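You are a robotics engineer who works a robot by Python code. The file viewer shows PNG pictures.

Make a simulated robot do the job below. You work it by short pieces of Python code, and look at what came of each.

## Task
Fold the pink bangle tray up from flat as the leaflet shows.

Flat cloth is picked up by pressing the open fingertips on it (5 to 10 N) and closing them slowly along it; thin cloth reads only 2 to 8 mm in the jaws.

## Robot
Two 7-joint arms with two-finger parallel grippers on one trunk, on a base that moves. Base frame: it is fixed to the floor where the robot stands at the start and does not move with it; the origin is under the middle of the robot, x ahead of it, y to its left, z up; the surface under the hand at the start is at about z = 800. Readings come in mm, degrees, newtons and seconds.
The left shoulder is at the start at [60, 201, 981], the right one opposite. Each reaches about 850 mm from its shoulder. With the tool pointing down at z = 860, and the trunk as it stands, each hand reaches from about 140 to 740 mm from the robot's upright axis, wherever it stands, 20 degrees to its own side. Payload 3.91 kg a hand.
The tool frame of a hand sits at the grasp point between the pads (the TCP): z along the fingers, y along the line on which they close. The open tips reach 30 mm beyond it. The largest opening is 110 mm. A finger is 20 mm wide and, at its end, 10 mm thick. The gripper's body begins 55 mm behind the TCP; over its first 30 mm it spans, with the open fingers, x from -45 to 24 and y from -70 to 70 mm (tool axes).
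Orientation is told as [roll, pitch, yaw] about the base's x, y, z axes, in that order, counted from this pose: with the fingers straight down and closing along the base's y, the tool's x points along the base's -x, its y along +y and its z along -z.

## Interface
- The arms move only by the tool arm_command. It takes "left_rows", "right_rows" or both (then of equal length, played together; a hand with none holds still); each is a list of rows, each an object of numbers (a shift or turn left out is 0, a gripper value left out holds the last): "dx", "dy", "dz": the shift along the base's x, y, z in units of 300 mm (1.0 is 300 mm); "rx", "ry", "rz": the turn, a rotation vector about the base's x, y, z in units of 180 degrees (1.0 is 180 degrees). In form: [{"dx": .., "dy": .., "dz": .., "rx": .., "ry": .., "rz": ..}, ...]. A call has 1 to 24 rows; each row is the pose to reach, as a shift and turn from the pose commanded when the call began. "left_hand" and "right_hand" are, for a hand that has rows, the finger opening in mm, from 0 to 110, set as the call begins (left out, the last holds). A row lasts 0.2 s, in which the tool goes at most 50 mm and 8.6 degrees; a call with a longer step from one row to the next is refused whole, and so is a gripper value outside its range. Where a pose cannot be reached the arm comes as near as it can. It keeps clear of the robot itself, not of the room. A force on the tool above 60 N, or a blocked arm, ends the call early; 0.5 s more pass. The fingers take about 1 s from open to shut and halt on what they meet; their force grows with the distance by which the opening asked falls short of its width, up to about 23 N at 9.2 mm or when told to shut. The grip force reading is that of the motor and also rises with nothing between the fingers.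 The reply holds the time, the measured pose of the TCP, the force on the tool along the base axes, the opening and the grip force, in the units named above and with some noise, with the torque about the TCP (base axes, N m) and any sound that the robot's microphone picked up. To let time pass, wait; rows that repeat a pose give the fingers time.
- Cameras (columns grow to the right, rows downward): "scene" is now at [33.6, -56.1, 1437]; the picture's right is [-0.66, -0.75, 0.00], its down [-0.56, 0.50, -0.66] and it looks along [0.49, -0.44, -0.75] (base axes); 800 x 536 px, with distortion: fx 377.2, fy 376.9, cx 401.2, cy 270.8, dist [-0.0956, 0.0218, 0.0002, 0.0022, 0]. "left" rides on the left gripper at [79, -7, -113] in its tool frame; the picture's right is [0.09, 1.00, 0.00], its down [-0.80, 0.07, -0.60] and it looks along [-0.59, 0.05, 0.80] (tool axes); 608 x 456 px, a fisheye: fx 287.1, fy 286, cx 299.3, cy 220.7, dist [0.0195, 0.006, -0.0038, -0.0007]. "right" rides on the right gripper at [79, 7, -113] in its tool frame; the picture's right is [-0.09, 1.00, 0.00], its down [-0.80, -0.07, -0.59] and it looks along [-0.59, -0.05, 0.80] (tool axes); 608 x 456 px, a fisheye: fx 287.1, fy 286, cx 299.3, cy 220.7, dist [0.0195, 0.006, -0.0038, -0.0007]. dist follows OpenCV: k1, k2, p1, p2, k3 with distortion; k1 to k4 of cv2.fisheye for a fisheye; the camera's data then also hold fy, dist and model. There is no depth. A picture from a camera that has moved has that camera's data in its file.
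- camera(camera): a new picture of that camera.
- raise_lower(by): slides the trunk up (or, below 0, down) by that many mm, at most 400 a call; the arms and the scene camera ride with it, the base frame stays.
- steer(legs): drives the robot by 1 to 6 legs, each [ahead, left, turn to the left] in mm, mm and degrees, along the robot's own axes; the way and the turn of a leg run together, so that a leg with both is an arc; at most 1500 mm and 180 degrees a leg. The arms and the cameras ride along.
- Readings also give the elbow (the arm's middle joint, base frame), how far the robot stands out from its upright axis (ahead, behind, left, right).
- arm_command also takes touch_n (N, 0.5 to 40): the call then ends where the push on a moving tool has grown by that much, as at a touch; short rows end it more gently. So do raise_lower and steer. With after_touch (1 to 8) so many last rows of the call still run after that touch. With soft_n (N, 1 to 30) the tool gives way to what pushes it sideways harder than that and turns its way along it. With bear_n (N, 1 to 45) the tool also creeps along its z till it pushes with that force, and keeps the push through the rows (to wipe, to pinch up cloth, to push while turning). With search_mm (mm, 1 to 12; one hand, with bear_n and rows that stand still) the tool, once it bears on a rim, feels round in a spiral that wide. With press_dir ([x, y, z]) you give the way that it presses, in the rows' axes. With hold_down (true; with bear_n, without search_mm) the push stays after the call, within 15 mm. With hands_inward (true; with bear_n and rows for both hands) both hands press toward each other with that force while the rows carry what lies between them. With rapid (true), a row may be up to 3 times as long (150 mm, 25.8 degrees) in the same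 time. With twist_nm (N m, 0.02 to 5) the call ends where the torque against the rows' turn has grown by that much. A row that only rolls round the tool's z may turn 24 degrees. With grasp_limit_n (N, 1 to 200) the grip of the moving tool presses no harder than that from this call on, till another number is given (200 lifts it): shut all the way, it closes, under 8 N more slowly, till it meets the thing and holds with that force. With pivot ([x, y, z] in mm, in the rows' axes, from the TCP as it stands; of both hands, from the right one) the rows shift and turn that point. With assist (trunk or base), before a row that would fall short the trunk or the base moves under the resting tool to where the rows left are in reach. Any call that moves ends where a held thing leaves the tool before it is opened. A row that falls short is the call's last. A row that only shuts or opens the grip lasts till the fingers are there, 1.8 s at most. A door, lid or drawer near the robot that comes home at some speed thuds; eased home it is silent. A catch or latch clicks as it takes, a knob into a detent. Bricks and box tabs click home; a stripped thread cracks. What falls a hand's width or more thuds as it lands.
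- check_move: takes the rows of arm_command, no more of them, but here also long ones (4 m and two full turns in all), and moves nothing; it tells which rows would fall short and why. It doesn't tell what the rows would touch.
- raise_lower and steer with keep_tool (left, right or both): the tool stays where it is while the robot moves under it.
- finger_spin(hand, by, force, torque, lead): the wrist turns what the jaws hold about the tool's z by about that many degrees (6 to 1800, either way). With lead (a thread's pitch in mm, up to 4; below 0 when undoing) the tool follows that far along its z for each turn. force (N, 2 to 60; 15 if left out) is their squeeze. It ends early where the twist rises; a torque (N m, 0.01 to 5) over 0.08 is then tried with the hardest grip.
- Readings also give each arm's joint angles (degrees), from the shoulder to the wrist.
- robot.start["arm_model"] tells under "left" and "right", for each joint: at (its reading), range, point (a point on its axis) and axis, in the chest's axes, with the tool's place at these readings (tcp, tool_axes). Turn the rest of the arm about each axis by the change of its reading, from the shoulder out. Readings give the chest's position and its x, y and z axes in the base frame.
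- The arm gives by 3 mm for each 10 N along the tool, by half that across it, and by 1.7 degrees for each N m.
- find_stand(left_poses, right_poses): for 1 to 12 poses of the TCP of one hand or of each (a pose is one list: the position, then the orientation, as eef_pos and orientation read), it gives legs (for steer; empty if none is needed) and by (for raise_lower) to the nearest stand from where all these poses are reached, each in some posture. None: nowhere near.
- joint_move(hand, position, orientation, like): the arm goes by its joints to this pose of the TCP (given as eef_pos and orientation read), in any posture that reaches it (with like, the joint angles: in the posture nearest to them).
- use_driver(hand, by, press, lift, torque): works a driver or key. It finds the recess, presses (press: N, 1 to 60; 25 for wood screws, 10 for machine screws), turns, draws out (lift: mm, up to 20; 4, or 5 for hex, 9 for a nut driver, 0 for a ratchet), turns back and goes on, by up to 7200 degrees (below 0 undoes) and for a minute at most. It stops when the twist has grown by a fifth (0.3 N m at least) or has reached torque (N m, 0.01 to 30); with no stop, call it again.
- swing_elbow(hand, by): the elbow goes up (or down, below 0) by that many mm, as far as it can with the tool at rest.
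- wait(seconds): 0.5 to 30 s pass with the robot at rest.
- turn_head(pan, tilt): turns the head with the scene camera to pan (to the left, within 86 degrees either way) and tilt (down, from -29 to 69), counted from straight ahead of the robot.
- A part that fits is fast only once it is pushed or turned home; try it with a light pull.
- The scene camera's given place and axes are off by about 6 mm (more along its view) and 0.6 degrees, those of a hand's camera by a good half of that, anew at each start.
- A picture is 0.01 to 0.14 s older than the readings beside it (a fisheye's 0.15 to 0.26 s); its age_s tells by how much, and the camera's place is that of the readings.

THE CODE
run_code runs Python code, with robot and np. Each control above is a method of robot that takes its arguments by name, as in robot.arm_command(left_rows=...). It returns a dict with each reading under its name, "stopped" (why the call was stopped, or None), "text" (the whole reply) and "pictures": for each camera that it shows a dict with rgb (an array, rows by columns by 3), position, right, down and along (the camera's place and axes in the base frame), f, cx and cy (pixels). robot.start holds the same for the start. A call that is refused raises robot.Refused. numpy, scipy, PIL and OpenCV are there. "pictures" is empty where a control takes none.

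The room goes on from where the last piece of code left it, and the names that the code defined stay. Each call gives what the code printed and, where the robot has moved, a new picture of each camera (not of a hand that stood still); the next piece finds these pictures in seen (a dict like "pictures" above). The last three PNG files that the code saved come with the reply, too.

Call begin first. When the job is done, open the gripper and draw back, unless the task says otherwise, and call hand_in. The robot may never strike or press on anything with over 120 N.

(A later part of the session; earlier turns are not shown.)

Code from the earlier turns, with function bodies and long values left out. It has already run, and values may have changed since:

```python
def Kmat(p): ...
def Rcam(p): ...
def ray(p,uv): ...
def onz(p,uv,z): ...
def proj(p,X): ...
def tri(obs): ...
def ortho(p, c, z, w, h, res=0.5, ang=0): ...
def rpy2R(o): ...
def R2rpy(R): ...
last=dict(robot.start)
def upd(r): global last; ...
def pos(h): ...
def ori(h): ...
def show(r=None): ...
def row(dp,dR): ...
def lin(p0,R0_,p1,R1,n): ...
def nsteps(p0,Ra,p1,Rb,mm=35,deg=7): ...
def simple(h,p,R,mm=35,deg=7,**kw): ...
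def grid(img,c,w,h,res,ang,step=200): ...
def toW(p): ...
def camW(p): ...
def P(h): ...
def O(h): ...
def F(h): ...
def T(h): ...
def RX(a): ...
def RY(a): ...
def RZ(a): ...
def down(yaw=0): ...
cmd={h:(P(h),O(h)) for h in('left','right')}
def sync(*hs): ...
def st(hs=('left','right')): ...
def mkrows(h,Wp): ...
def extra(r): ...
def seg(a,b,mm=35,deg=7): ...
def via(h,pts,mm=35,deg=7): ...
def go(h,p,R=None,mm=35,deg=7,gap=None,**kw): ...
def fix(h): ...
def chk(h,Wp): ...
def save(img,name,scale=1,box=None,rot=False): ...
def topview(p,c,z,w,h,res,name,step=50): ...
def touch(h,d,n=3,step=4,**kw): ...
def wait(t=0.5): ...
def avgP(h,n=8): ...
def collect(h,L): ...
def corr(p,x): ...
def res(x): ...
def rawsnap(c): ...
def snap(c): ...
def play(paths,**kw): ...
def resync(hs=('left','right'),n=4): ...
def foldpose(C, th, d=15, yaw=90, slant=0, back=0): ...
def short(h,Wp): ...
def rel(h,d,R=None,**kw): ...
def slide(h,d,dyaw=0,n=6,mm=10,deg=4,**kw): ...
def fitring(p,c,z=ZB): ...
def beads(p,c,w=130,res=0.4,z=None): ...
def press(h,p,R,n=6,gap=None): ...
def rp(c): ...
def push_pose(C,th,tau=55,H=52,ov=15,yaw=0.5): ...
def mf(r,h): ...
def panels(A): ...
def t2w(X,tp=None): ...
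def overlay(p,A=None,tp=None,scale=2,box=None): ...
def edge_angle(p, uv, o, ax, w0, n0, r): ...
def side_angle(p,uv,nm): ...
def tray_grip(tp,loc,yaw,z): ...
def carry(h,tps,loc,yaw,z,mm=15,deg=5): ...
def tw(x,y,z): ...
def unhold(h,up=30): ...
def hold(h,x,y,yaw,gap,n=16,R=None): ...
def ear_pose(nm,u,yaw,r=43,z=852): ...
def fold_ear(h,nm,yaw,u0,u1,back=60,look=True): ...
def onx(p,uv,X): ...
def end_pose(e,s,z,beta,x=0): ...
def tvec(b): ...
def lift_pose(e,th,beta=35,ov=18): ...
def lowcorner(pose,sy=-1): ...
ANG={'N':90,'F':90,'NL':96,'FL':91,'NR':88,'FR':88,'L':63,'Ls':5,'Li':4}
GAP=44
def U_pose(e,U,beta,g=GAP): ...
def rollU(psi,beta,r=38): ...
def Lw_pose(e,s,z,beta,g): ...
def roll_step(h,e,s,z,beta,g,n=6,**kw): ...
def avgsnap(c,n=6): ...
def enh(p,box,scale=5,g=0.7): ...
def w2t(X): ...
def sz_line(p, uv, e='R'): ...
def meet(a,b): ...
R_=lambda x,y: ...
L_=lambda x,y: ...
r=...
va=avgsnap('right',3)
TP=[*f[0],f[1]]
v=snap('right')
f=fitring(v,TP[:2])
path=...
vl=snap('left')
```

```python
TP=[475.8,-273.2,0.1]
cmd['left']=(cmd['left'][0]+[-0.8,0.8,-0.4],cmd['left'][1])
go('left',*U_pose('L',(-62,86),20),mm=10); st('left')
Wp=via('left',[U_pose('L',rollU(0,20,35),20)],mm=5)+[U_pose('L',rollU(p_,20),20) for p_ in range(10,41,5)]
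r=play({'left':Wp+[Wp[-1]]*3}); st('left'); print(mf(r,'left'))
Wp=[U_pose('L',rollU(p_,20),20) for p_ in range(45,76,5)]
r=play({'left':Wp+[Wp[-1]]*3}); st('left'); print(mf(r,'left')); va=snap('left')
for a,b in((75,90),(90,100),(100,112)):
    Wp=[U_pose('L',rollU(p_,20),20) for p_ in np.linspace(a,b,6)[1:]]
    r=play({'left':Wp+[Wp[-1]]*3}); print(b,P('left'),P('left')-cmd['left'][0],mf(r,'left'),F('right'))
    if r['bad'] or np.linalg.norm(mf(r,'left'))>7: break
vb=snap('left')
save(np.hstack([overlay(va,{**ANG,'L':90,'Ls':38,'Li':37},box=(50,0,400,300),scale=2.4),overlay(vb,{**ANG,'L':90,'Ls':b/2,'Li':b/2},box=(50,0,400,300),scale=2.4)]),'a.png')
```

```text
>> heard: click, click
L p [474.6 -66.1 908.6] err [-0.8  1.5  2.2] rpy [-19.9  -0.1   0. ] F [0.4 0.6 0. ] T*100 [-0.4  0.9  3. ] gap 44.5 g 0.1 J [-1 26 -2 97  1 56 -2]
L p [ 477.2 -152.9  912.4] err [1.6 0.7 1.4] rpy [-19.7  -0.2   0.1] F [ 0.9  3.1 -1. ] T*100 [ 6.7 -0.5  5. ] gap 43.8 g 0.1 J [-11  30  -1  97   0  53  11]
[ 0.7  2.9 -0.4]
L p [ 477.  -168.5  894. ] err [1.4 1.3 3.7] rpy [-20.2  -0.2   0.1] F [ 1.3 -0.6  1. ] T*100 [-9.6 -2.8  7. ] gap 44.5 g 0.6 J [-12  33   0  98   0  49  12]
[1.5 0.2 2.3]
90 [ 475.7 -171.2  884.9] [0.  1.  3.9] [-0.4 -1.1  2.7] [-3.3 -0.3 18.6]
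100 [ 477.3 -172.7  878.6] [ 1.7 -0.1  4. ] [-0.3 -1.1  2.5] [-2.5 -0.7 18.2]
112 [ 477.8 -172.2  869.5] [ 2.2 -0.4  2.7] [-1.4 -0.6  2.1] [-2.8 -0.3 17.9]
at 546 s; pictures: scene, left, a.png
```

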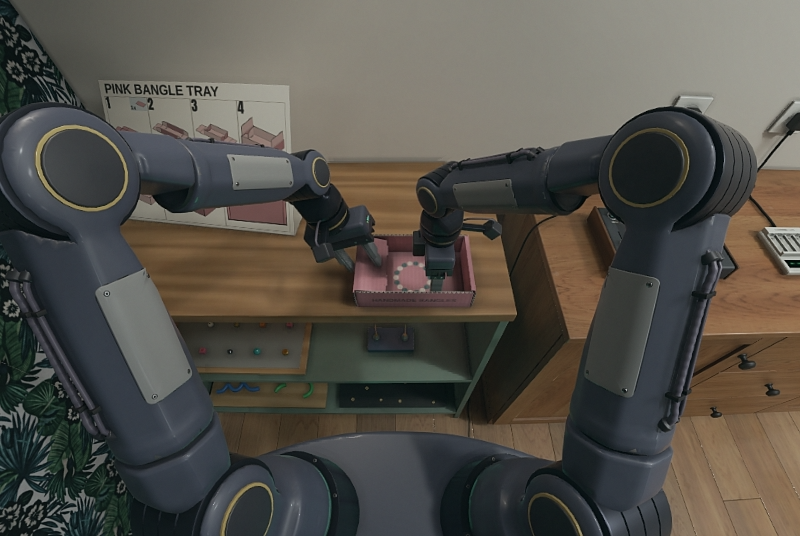

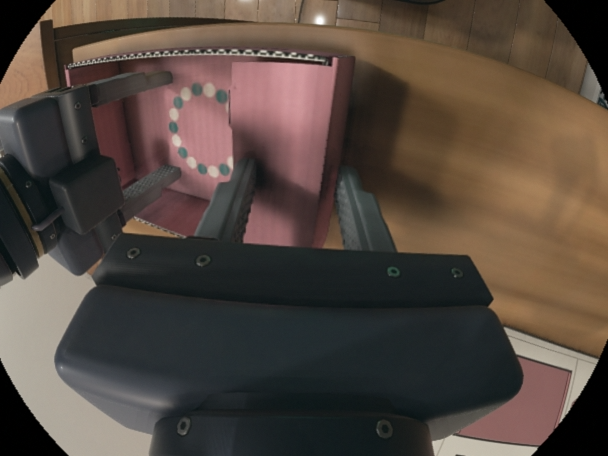

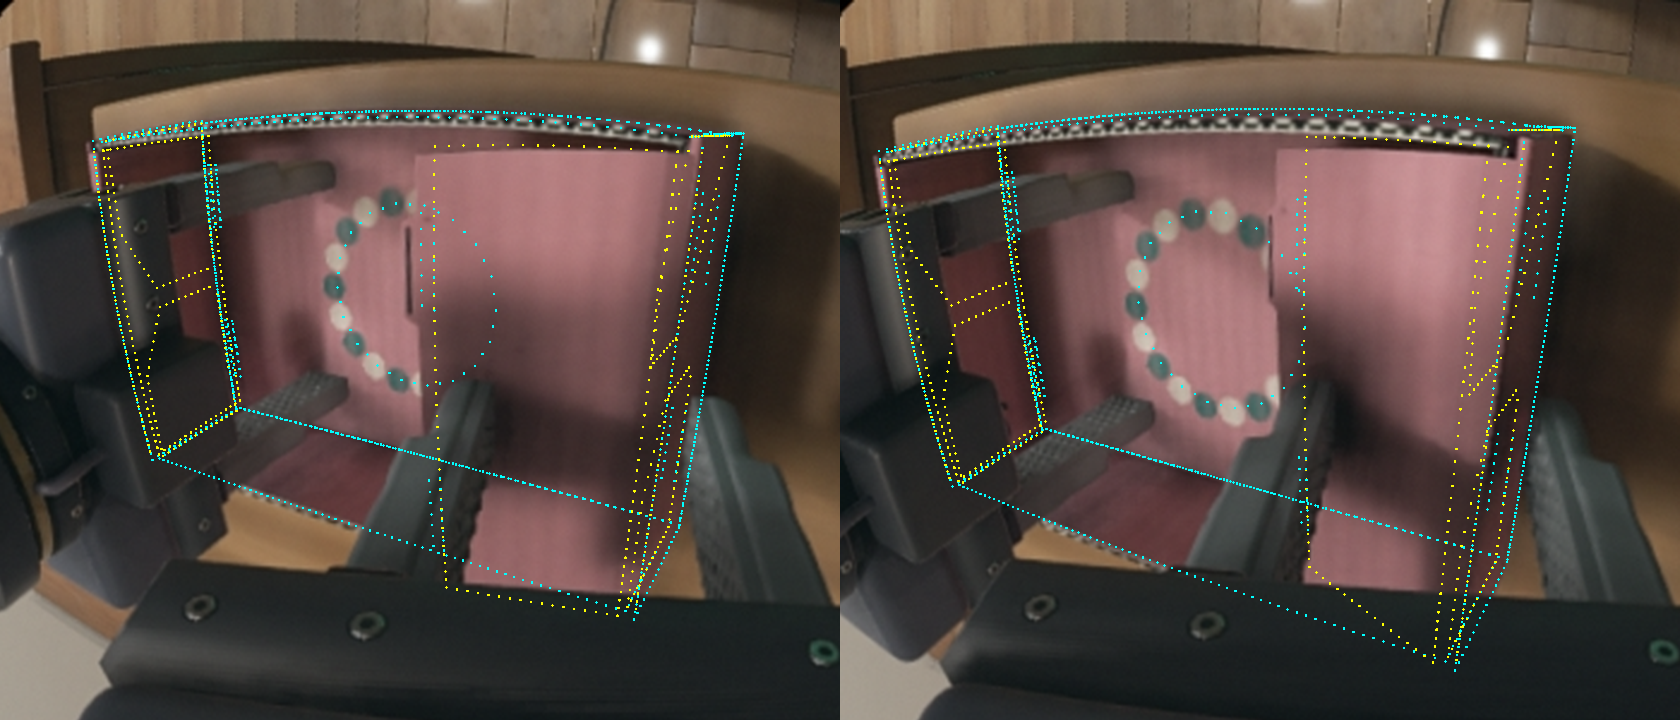

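```python
v2=avgsnap('right',3); save(np.hstack([enh(v,(70,30,500,200),2),enh(v2,(70,30,500,200),2)]),'b.png')
cmd['left']=(cmd['left'][0]+[1,0,1.5],cmd['left'][1])
def rs(h,e,*a,**k):
    r=roll_step(h,e,*a,**k)
    if r['bad'] and 'left the tool' in r['text']: r=roll_step(h,e,*a,n=2)
    return r
rs('left','L',-2.5,28,10,44)
rs('left','L',-2.5,24,5,38); va=snap('left')
rs('left','L',-2.0,19,1.5,33); wait(); vb=snap('left')
save(np.hstack([overlay(va,{**ANG,'L':90,'Ls':66,'Li':66},box=(50,0,400,300),scale=2.4),overlay(vb,{**ANG,'L':90,'Ls':74,'Li':74},box=(50,0,400,300),scale=2.4)]),'a.png')
```

```text
(-2.5, 28, 10, 44) [-1.3  0.9  2.1] F [ 0.5 -0.1  2. ] gap 44.8 g 0.1 other [-2.3 -0.2 18.4]
(-2.5, 24, 5, 38) [-0.1 -0.9  1.8] F [-0.9 -1.9  2.5] gap 38.2 g 1.2 other [-2.   0.3 18.1]
(-2.0, 19, 1.5, 33) [ 0.1 -0.3  1. ] F [ 0.3 -1.   1.7] gap 33.2 g 0.9 other [-2.5 -0.6 18.3]
at 552 s; pictures: scene, left, b.png, a.png
```

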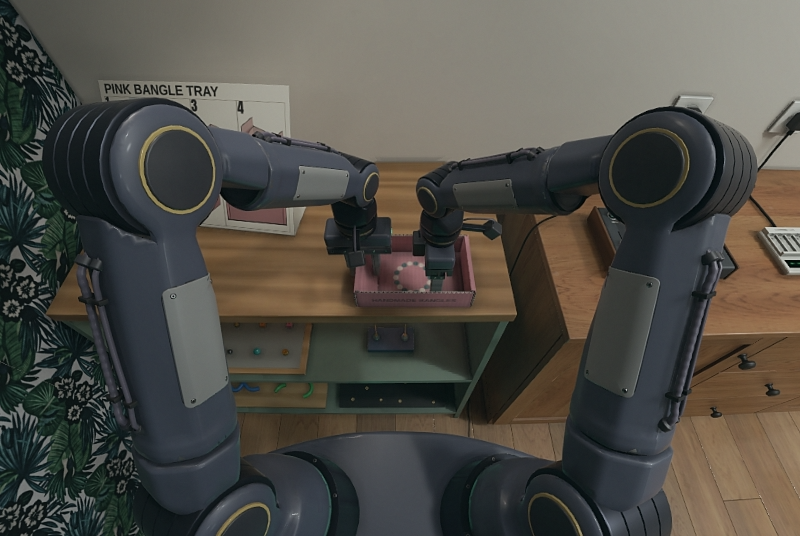

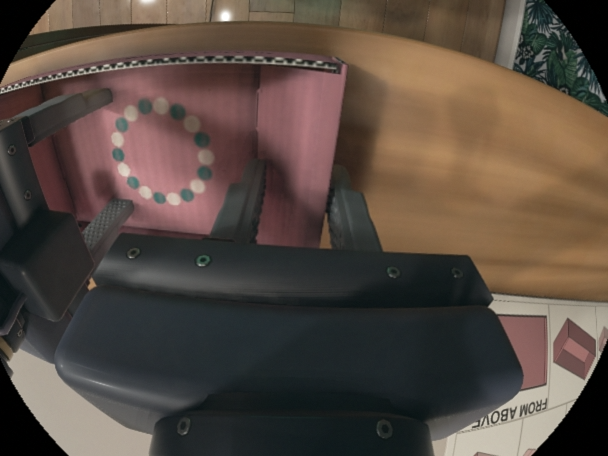

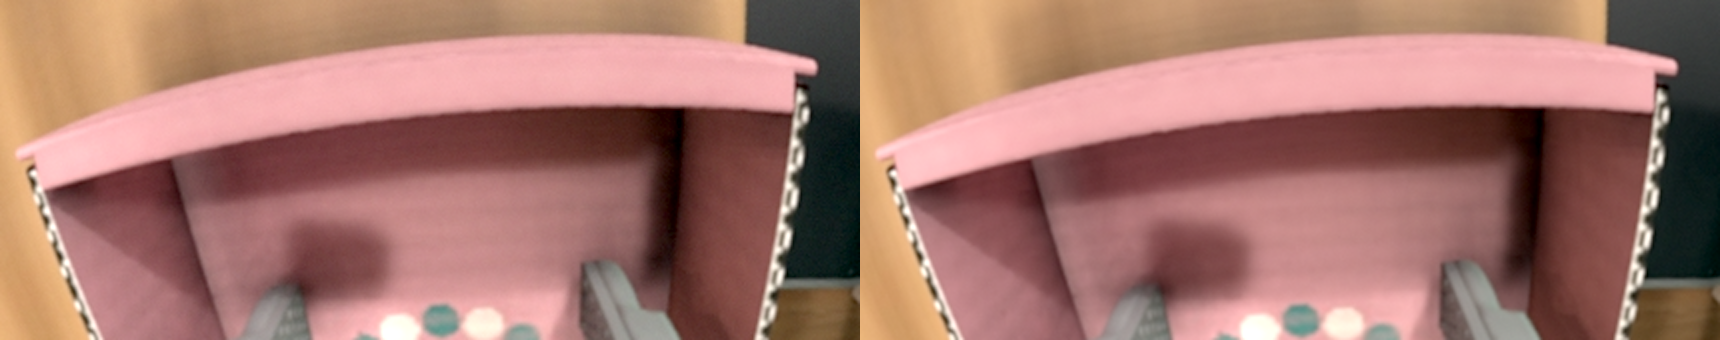

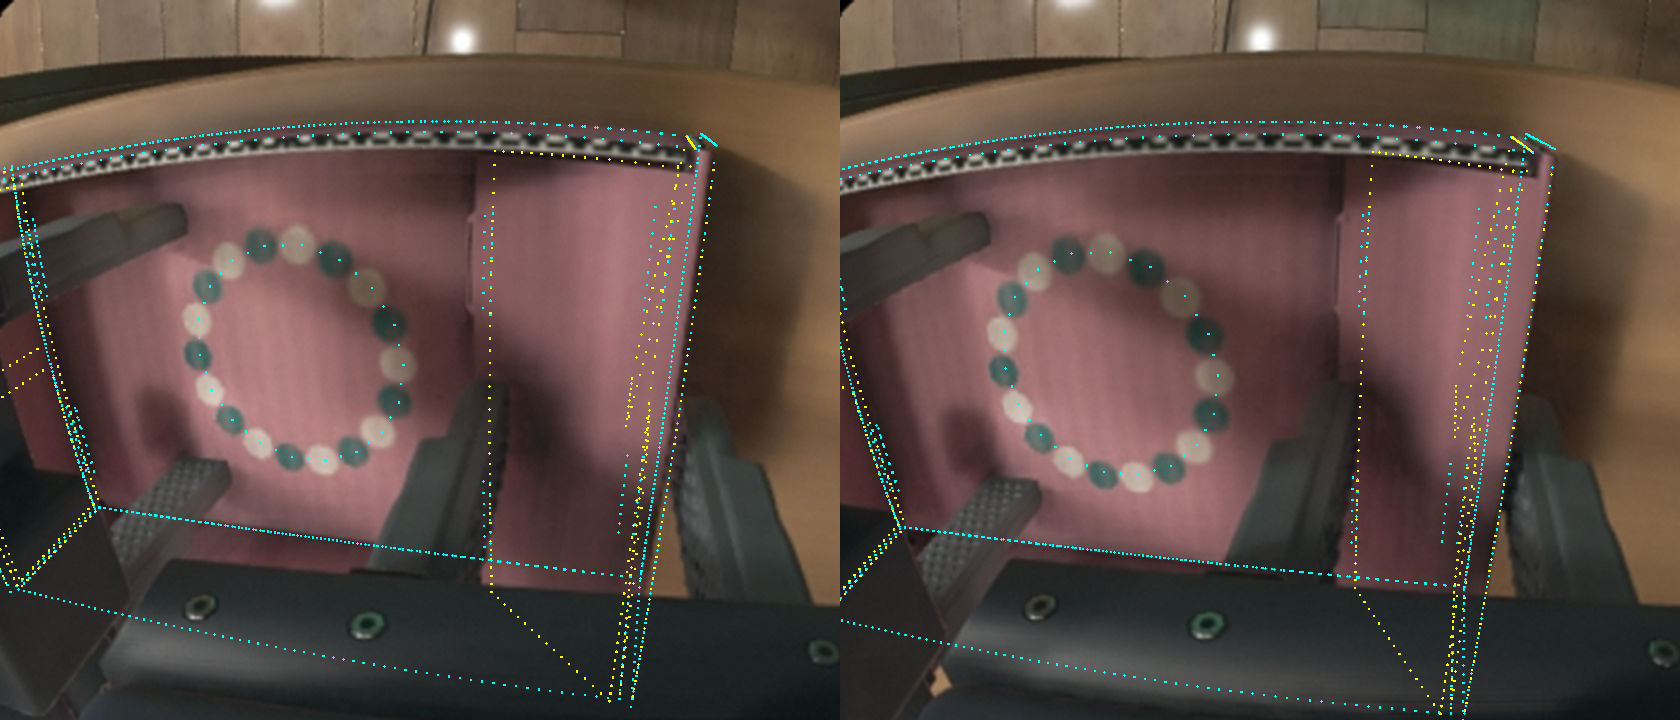

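```python
rs('left','L',-1.5,12,1.5,29)
unhold('right',20); rel('right',(0,0,75),mm=20)
Rr=RX(28)@down(90)
print(short('right',[(tw(0,-8,915),Rr)]))
go('right',tw(0,-8,915),Rr,mm=15,gap=100)
rs('left','L',-1.5,6,1.5,29); wait(); print(P('left'))
dz=834.5-P('left')[2]; print(dz)
rel('left',(0,0,dz),mm=1); wait(); st('left')
va=avgsnap('left',3); vl=avgsnap('right',3)
save(np.hstack([enh(va,(205,40,365,220),5),enh(vl,(200,100,400,250),6)]),'a.png')
```

```text
(-1.5, 12, 1.5, 29) [-0.  -0.   1.6] F [ 0.5 -1.2  2.1] gap 29.6 g 0.9 other [-2.3  0.5 17.7]
every row is in reach
(-1.5, 6, 1.5, 29) [-0.2 -0.4  3.2] F [0.1 0.6 2.2] gap 29.3 g 1.3 other [ 1.  -0.3  0.9]
[ 475.4 -177.8  840.9]
-6.399999999999977
L p [ 476.8 -177.6  832.7] err [ 1.1 -0.2  1.3] rpy [-1.5  0.3 -0.2] F [-1.3  0.1  2.5] T*100 [ 0.2  2.2 -2. ] gap 29.4 g 1.9 J [-26  43 -11  96 -14  47  28]
at 563 s; pictures: scene, right, left, a.png
```

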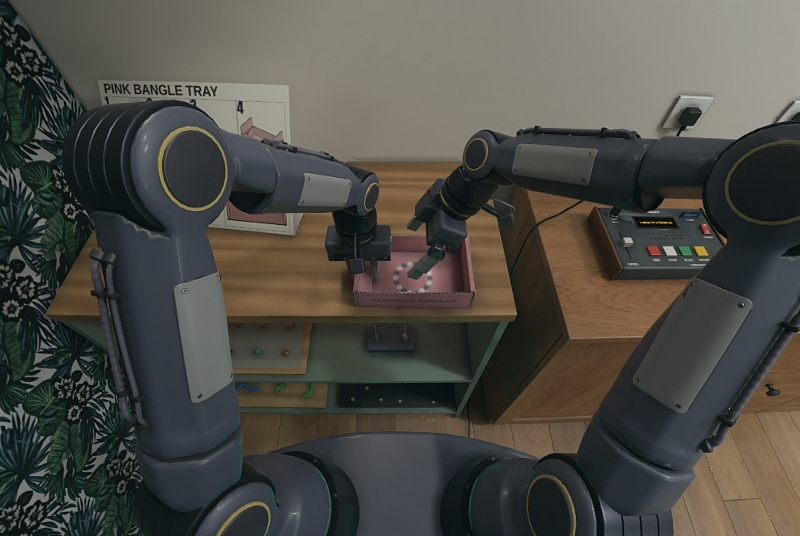

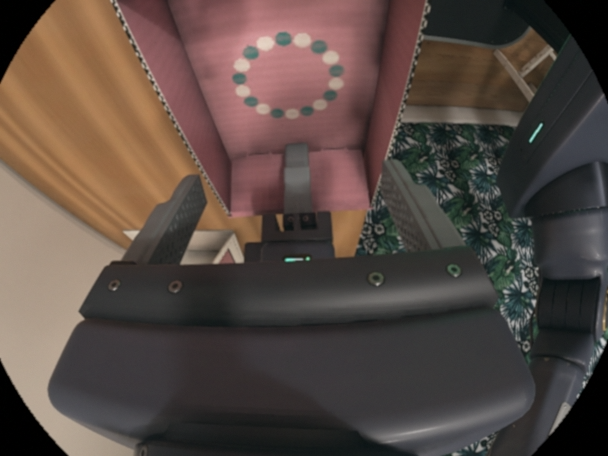

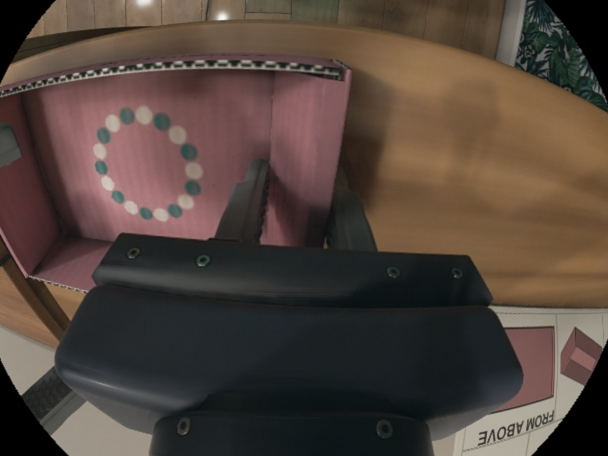

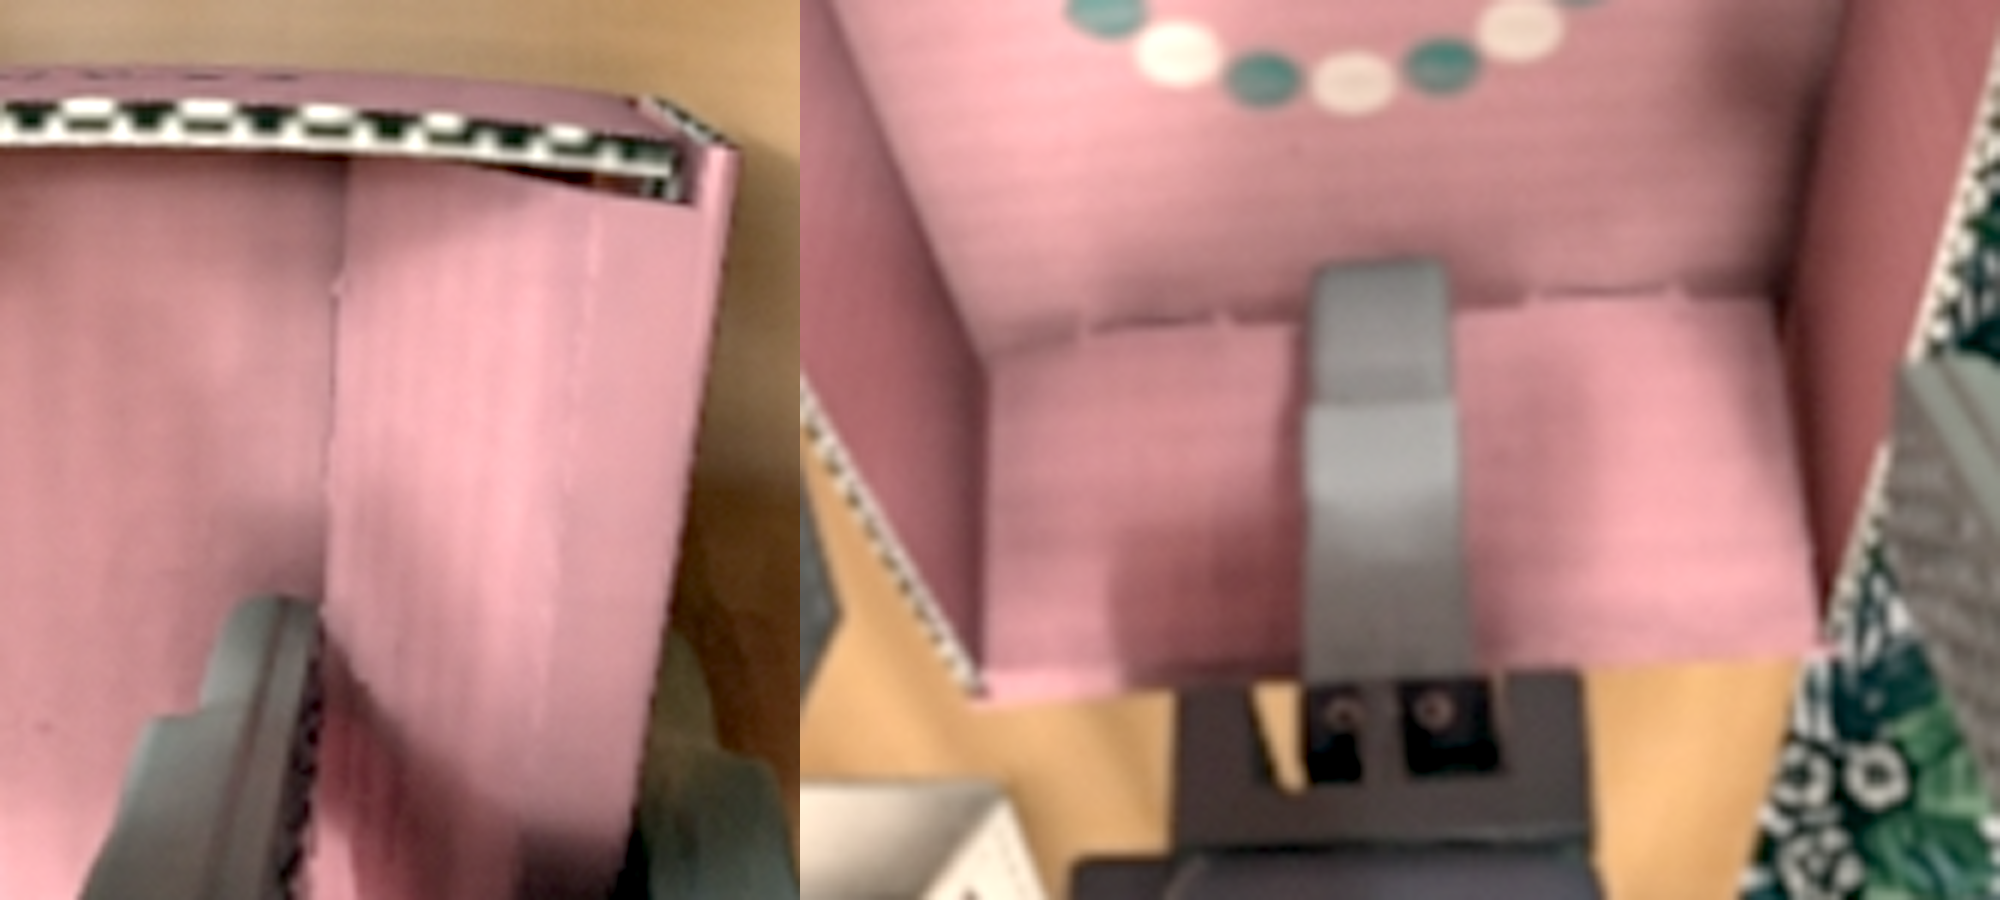

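```python
rel('left',(0,0,1.0)); wait(); st('left')
for g in (23,17,11,4,0):
    r=play({'left':[cmd['left']]*6},left_hand=g); wait(0.5)
    print(g,'gap',last['left_finger_gap'],'g',last['left_gripper_force'],'F',F('left'),'T',T('left')*100)
wait(2); print(last['left_finger_gap'])
va=avgsnap('left',3); vl=avgsnap('right',3)
save(np.hstack([enh(va,(205,40,365,220),5),enh(vl,(200,100,400,250),6)]),'a.png')
```

```text
L p [ 475.7 -176.9  832.7] err [0.1 0.5 0.3] rpy [-1.4  0.2 -0.2] F [-0.1 -0.  -0.2] T*100 [-3.4  3.   3. ] gap 29.7 g 2.0 J [-26  43 -11  97 -14  47  28]
23 gap 26.1 g 8.7 F [-0.4 -0.5  0.7] T [-2. -3. -1.]
17 gap 22.3 g 13.7 F [ 0.7 -0.2  1.1] T [-24.1   1.    1. ]
11 gap 15.4 g 9.6 F [-0.4  0.4  0. ] T [ 0.9  0.4 -2. ]
4 gap 9.3 g 12.1 F [-0.1  0.4  0.8] T [ 3.4 -3.   2. ]
0 gap 9.4 g 22.8 F [-1.   0.3 -0.1] T [ 4.1 -4.8  0. ]
9.4
at 577 s; pictures: scene, left, a.png
```

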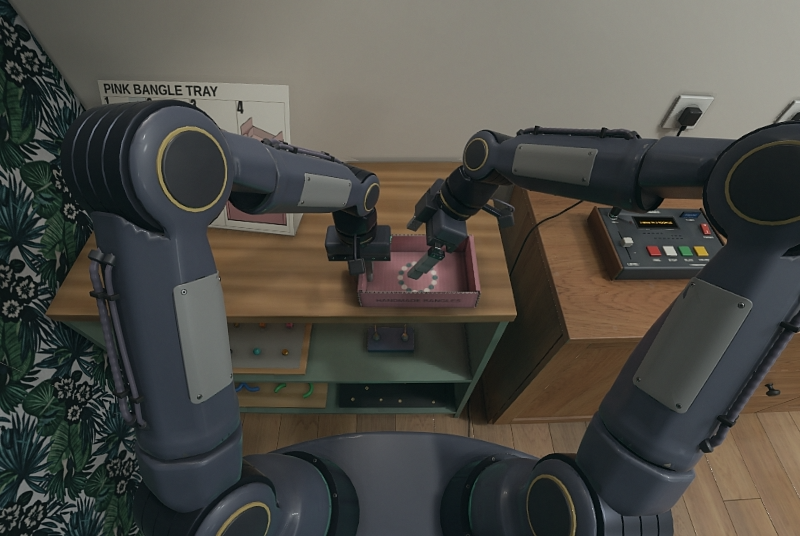

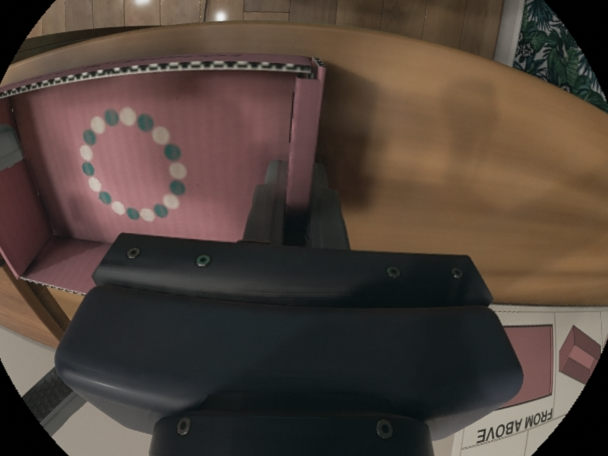

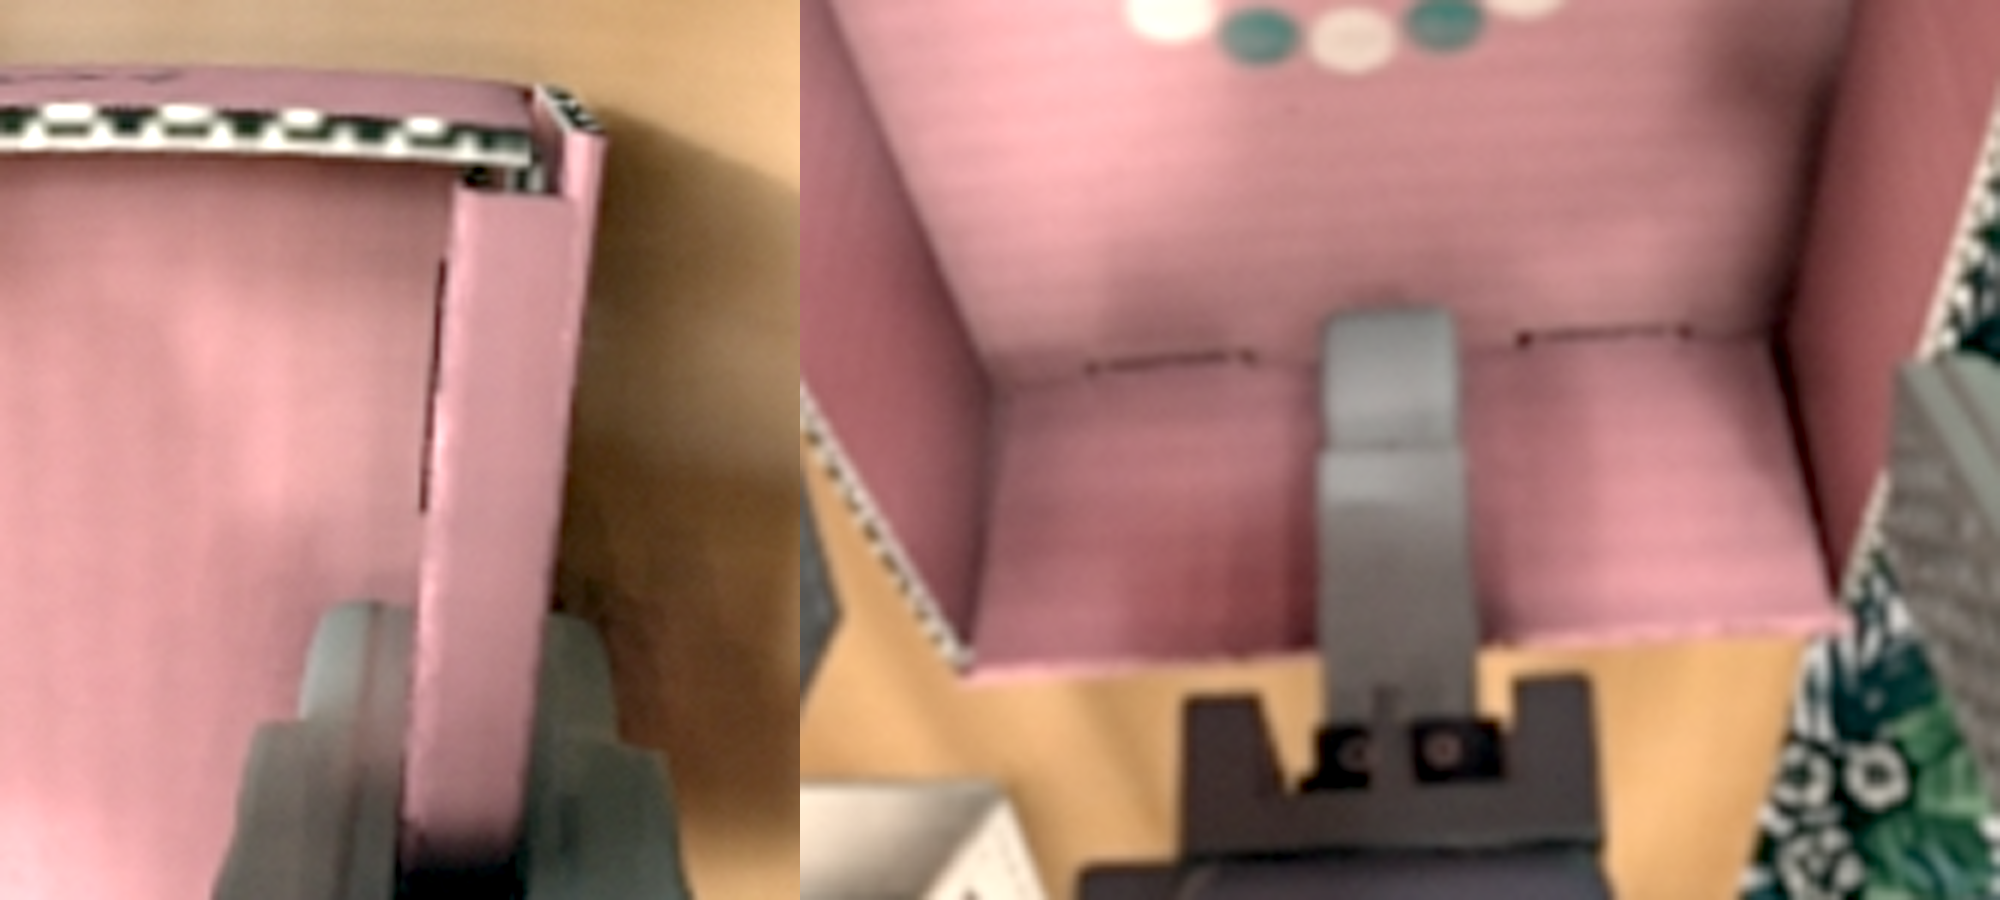

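```python
for g in (13,18,26):
    r=play({'left':[cmd['left']]*4},left_hand=g); wait(0.5)
    print(g,'gap',last['left_finger_gap'],'g',last['left_gripper_force'],'F',F('left'))
wait(3)
va=avgsnap('left',3); vl=avgsnap('right',3)
f=fitring(va,(476,-283)); print(f); print(fitring(vl,(476,-283)))
rel('left',(0,0,75),mm=15); wait(1)
vl2=avgsnap('right',4)
save(np.hstack([enh(va,(205,40,365,220),5),enh(vl2,(200,100,400,250),6)]),'a.png')
```

```text
13 gap 13.0 g 0.1 F [ 0.1  0.1 -0.9]
18 gap 18.0 g 0.1 F [-0.1  0.4 -1. ]
26 gap 25.6 g 0.0 F [-0.8  0.3  0.3]
(array([ 474.8, -282. ]), np.float64(-0.019653274471319763), 11, np.float64(0.7152318678540013))
(array([ 474.9, -280.6]), np.float64(-0.38558499289993503), 11, np.float64(0.4753656853617798))
at 588 s; pictures: scene, left, a.png
```

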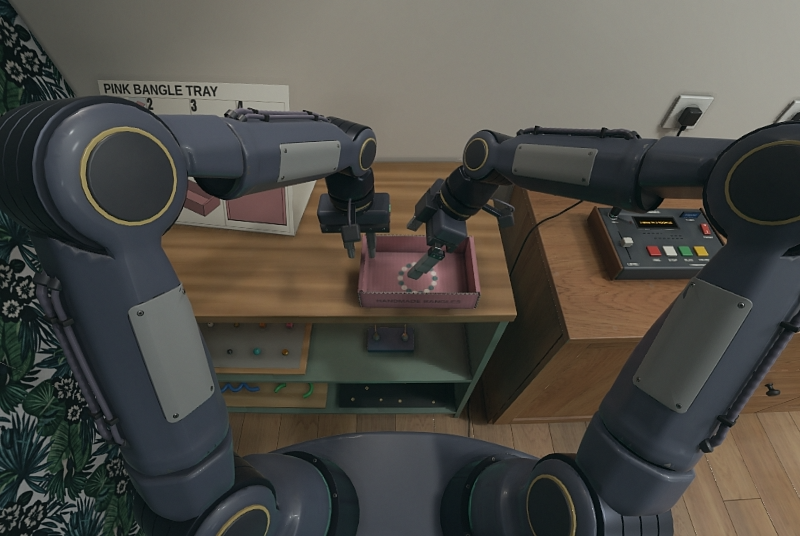

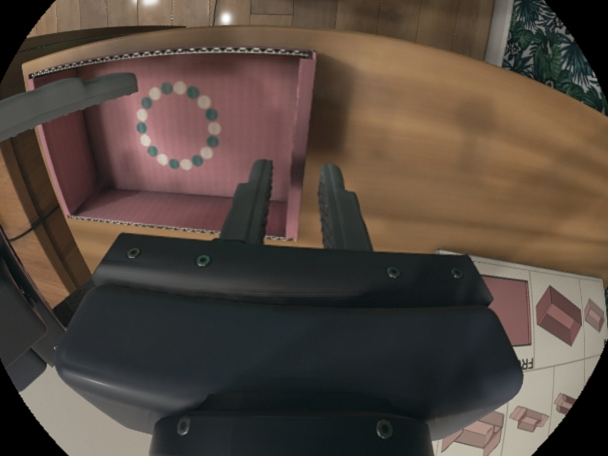

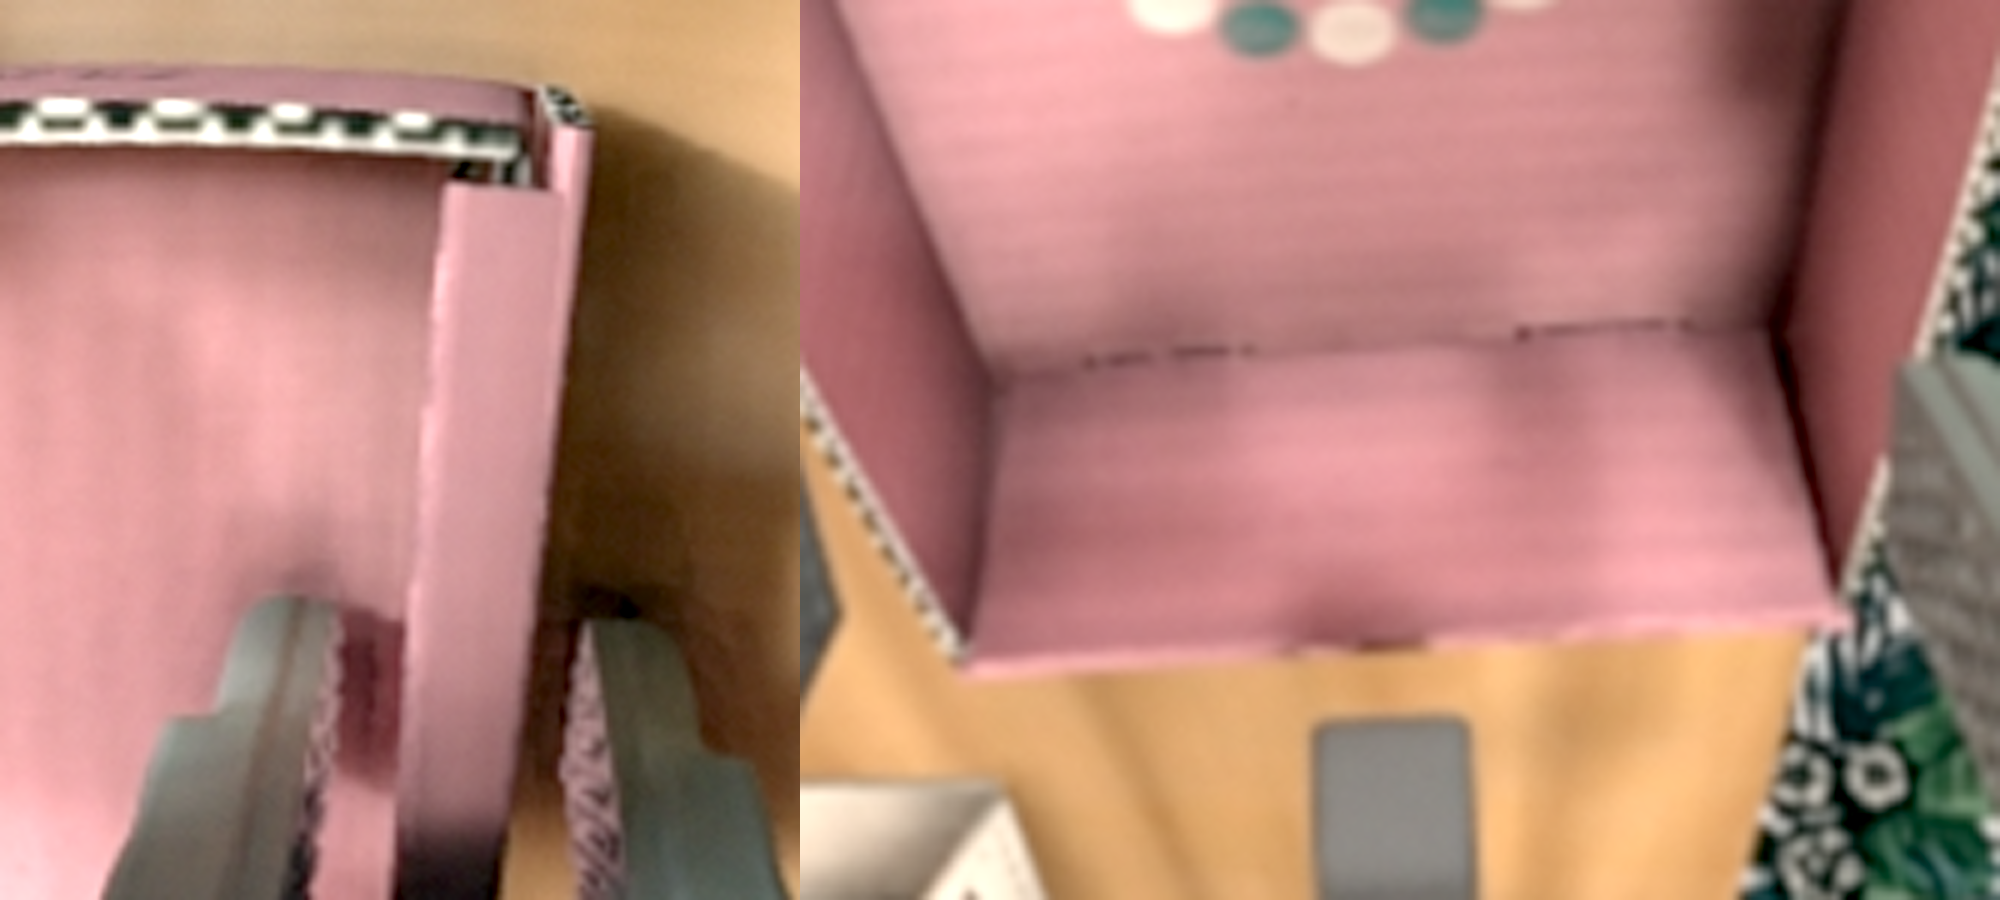

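```python
TP=[474.9,-281.4,-0.2]
go('left',*end_pose('L',9,105,0),gap=0); wait(1); sync('left'); go('left',*end_pose('L',9,95,0)); wait(); st('left')
touch('left',(0,0,-18),2,1.5); st('left'); print('tip z',P('left')[2]-30-801.4)
for n in (5,9,13):
    r=play({'left':[cmd['left']]*6},bear_n=n); print(n,P('left'),mf(r,'left'))
    if 'click' in r['text']: break
vl2=avgsnap('right',4)
sync('left'); rel('left',(0,0,30),mm=8); wait(1)
vl3=avgsnap('right',4)
save(np.hstack([enh(vl2,(215,120,385,230),5),enh(vl3,(215,120,385,230),5)]),'a.png')
```

```text
L p [ 476.  -183.1  893.5] err [ 0.7 -0.7 -2.9] rpy [ 0.1  0.  -0.1] F [-0.2 -0.3  0.4] T*100 [ 0.  0. -2.] gap 0.1 g 17.8 J [-30  38 -11  93 -14  58  29]
  >> stopped in row 8 (left hand): the force on the tool changed by as much as was asked; the commanded pose now lies on the row's line, as far along as the tool got
L p [ 475.3 -183.   887.6] err [0. 0. 0.] rpy [ 0.1  0.  -0.1] F [ 0.6 -0.4 -0.3] T*100 [ 2.  3. -2.] gap 0.1 g 18.4 J [-30  38 -11  94 -14  56  29]
  STOPPED: stopped in row 8 (left hand): the force on the tool changed by as much as was asked; the commanded pose now lies on the row's line, as far along as the tool got
tip z 56.200000000000045
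  >> heard: click, click
5 [ 474.2 -182.1  886.6] [-0.6  0.1  4.4]
at 597 s; pictures: scene, left, a.png
```

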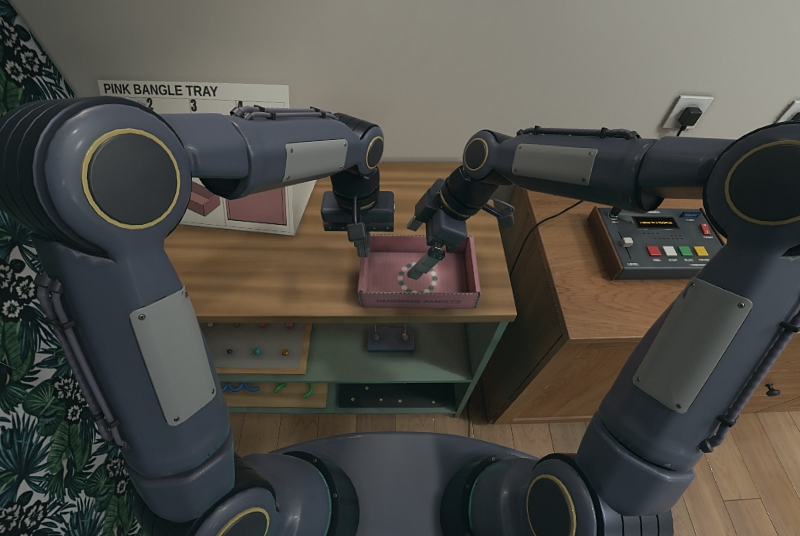

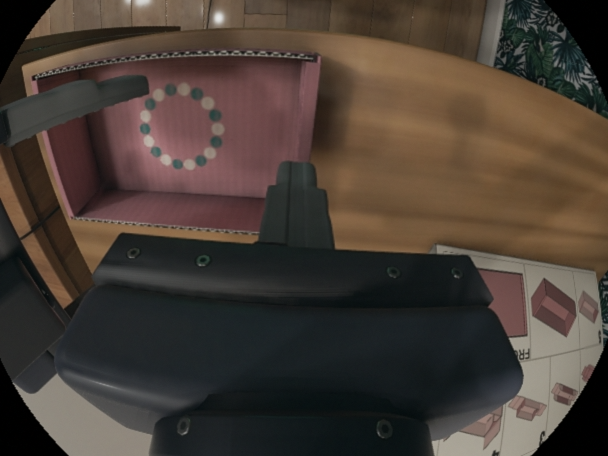

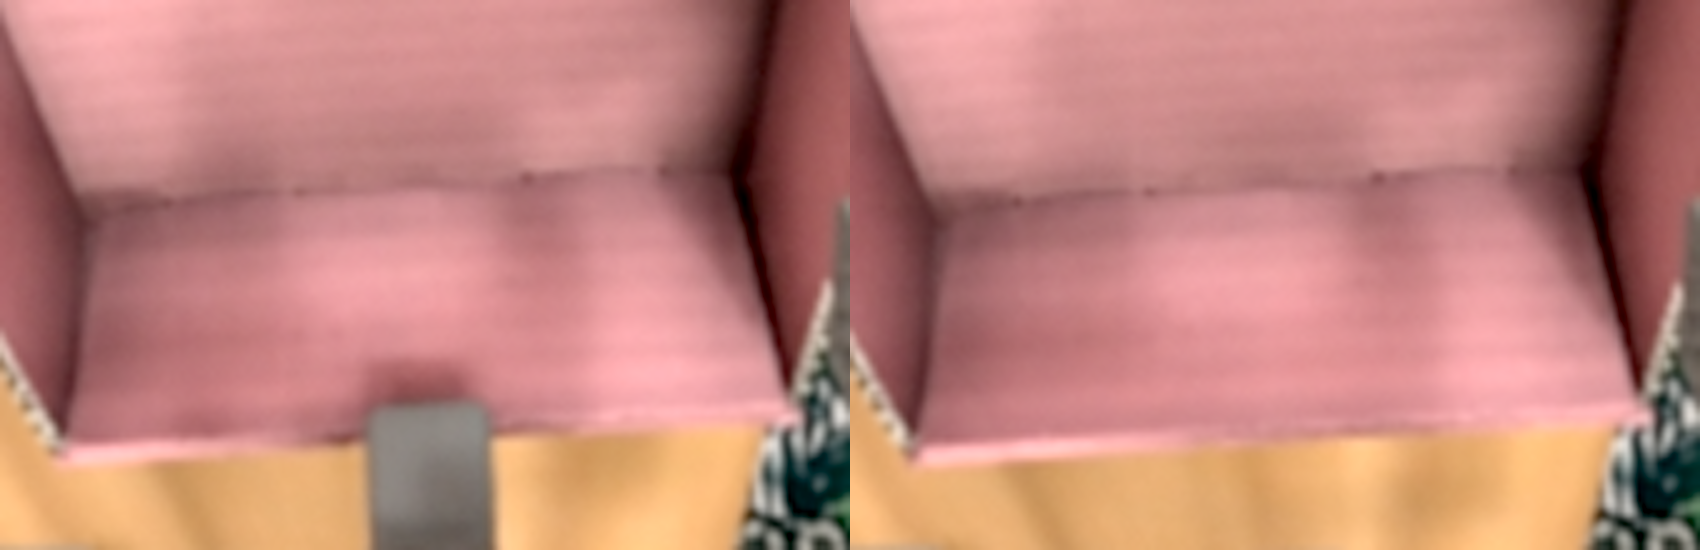

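```python
go('right',cmd['right'][0]+[0,-30,70]); go('right',tw(0,-200,970),down(0),gap=0); wait(); sync('right','left')
for h,e in(('left','L'),('right','R')):
    go(h,*end_pose(e,9,110,0)); wait(); sync(h); go(h,*end_pose(e,9,96,0),mm=10)
    touch(h,(0,0,-18),2,1.5); z0=P(h)[2]-831.4
    r=play({h:[cmd[h]]*10},bear_n=11); print(e,'first touch',z0,'pressed',P(h)[2]-831.4,mf(r,h))
    sync(h); rel(h,(0,0,40),mm=8); wait(); sync(h)
    if h=='left': go('left',(400,-40,1000),down(0))
go('right',tw(25,0,925),down(0),gap=110); wait(1)
v=avgsnap('right',3); v['rgb']=v['rgb'].astype(np.uint8); f=fitring(v,TP[:2]); print(f); TP=[*f[0],f[1]]
ANG={'N':90,'F':90,'NL':90,'FL':90,'NR':90,'FR':90,'L':90,'Ls':90,'Li':90,'R':90,'Rs':90,'Ri':90}
save(overlay(v,ANG,box=(80,0,520,260),scale=3),'a.png'); save(v,'b.png',3,box=(80,0,520,260))
```

```text
>> stopped in row 8 (left hand): the force on the tool changed by as much as was asked; the commanded pose now lies on the row's line, as far along as the tool got
L first touch 55.80000000000007 pressed 54.60000000000002 [-1.5 -0.4 10.4]
  >> stopped in row 10 (right hand): the force on the tool changed by as much as was asked; the commanded pose now lies on the row's line, as far along as the tool got
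R first touch 55.0 pressed 53.700000000000045 [-1.7  0.4 10.1]
(array([ 474.2, -284. ]), np.float64(-0.4526534750731081), 8, np.float64(0.5034934545045999))
at 623 s; pictures: scene, right, left, a.png, b.png
```

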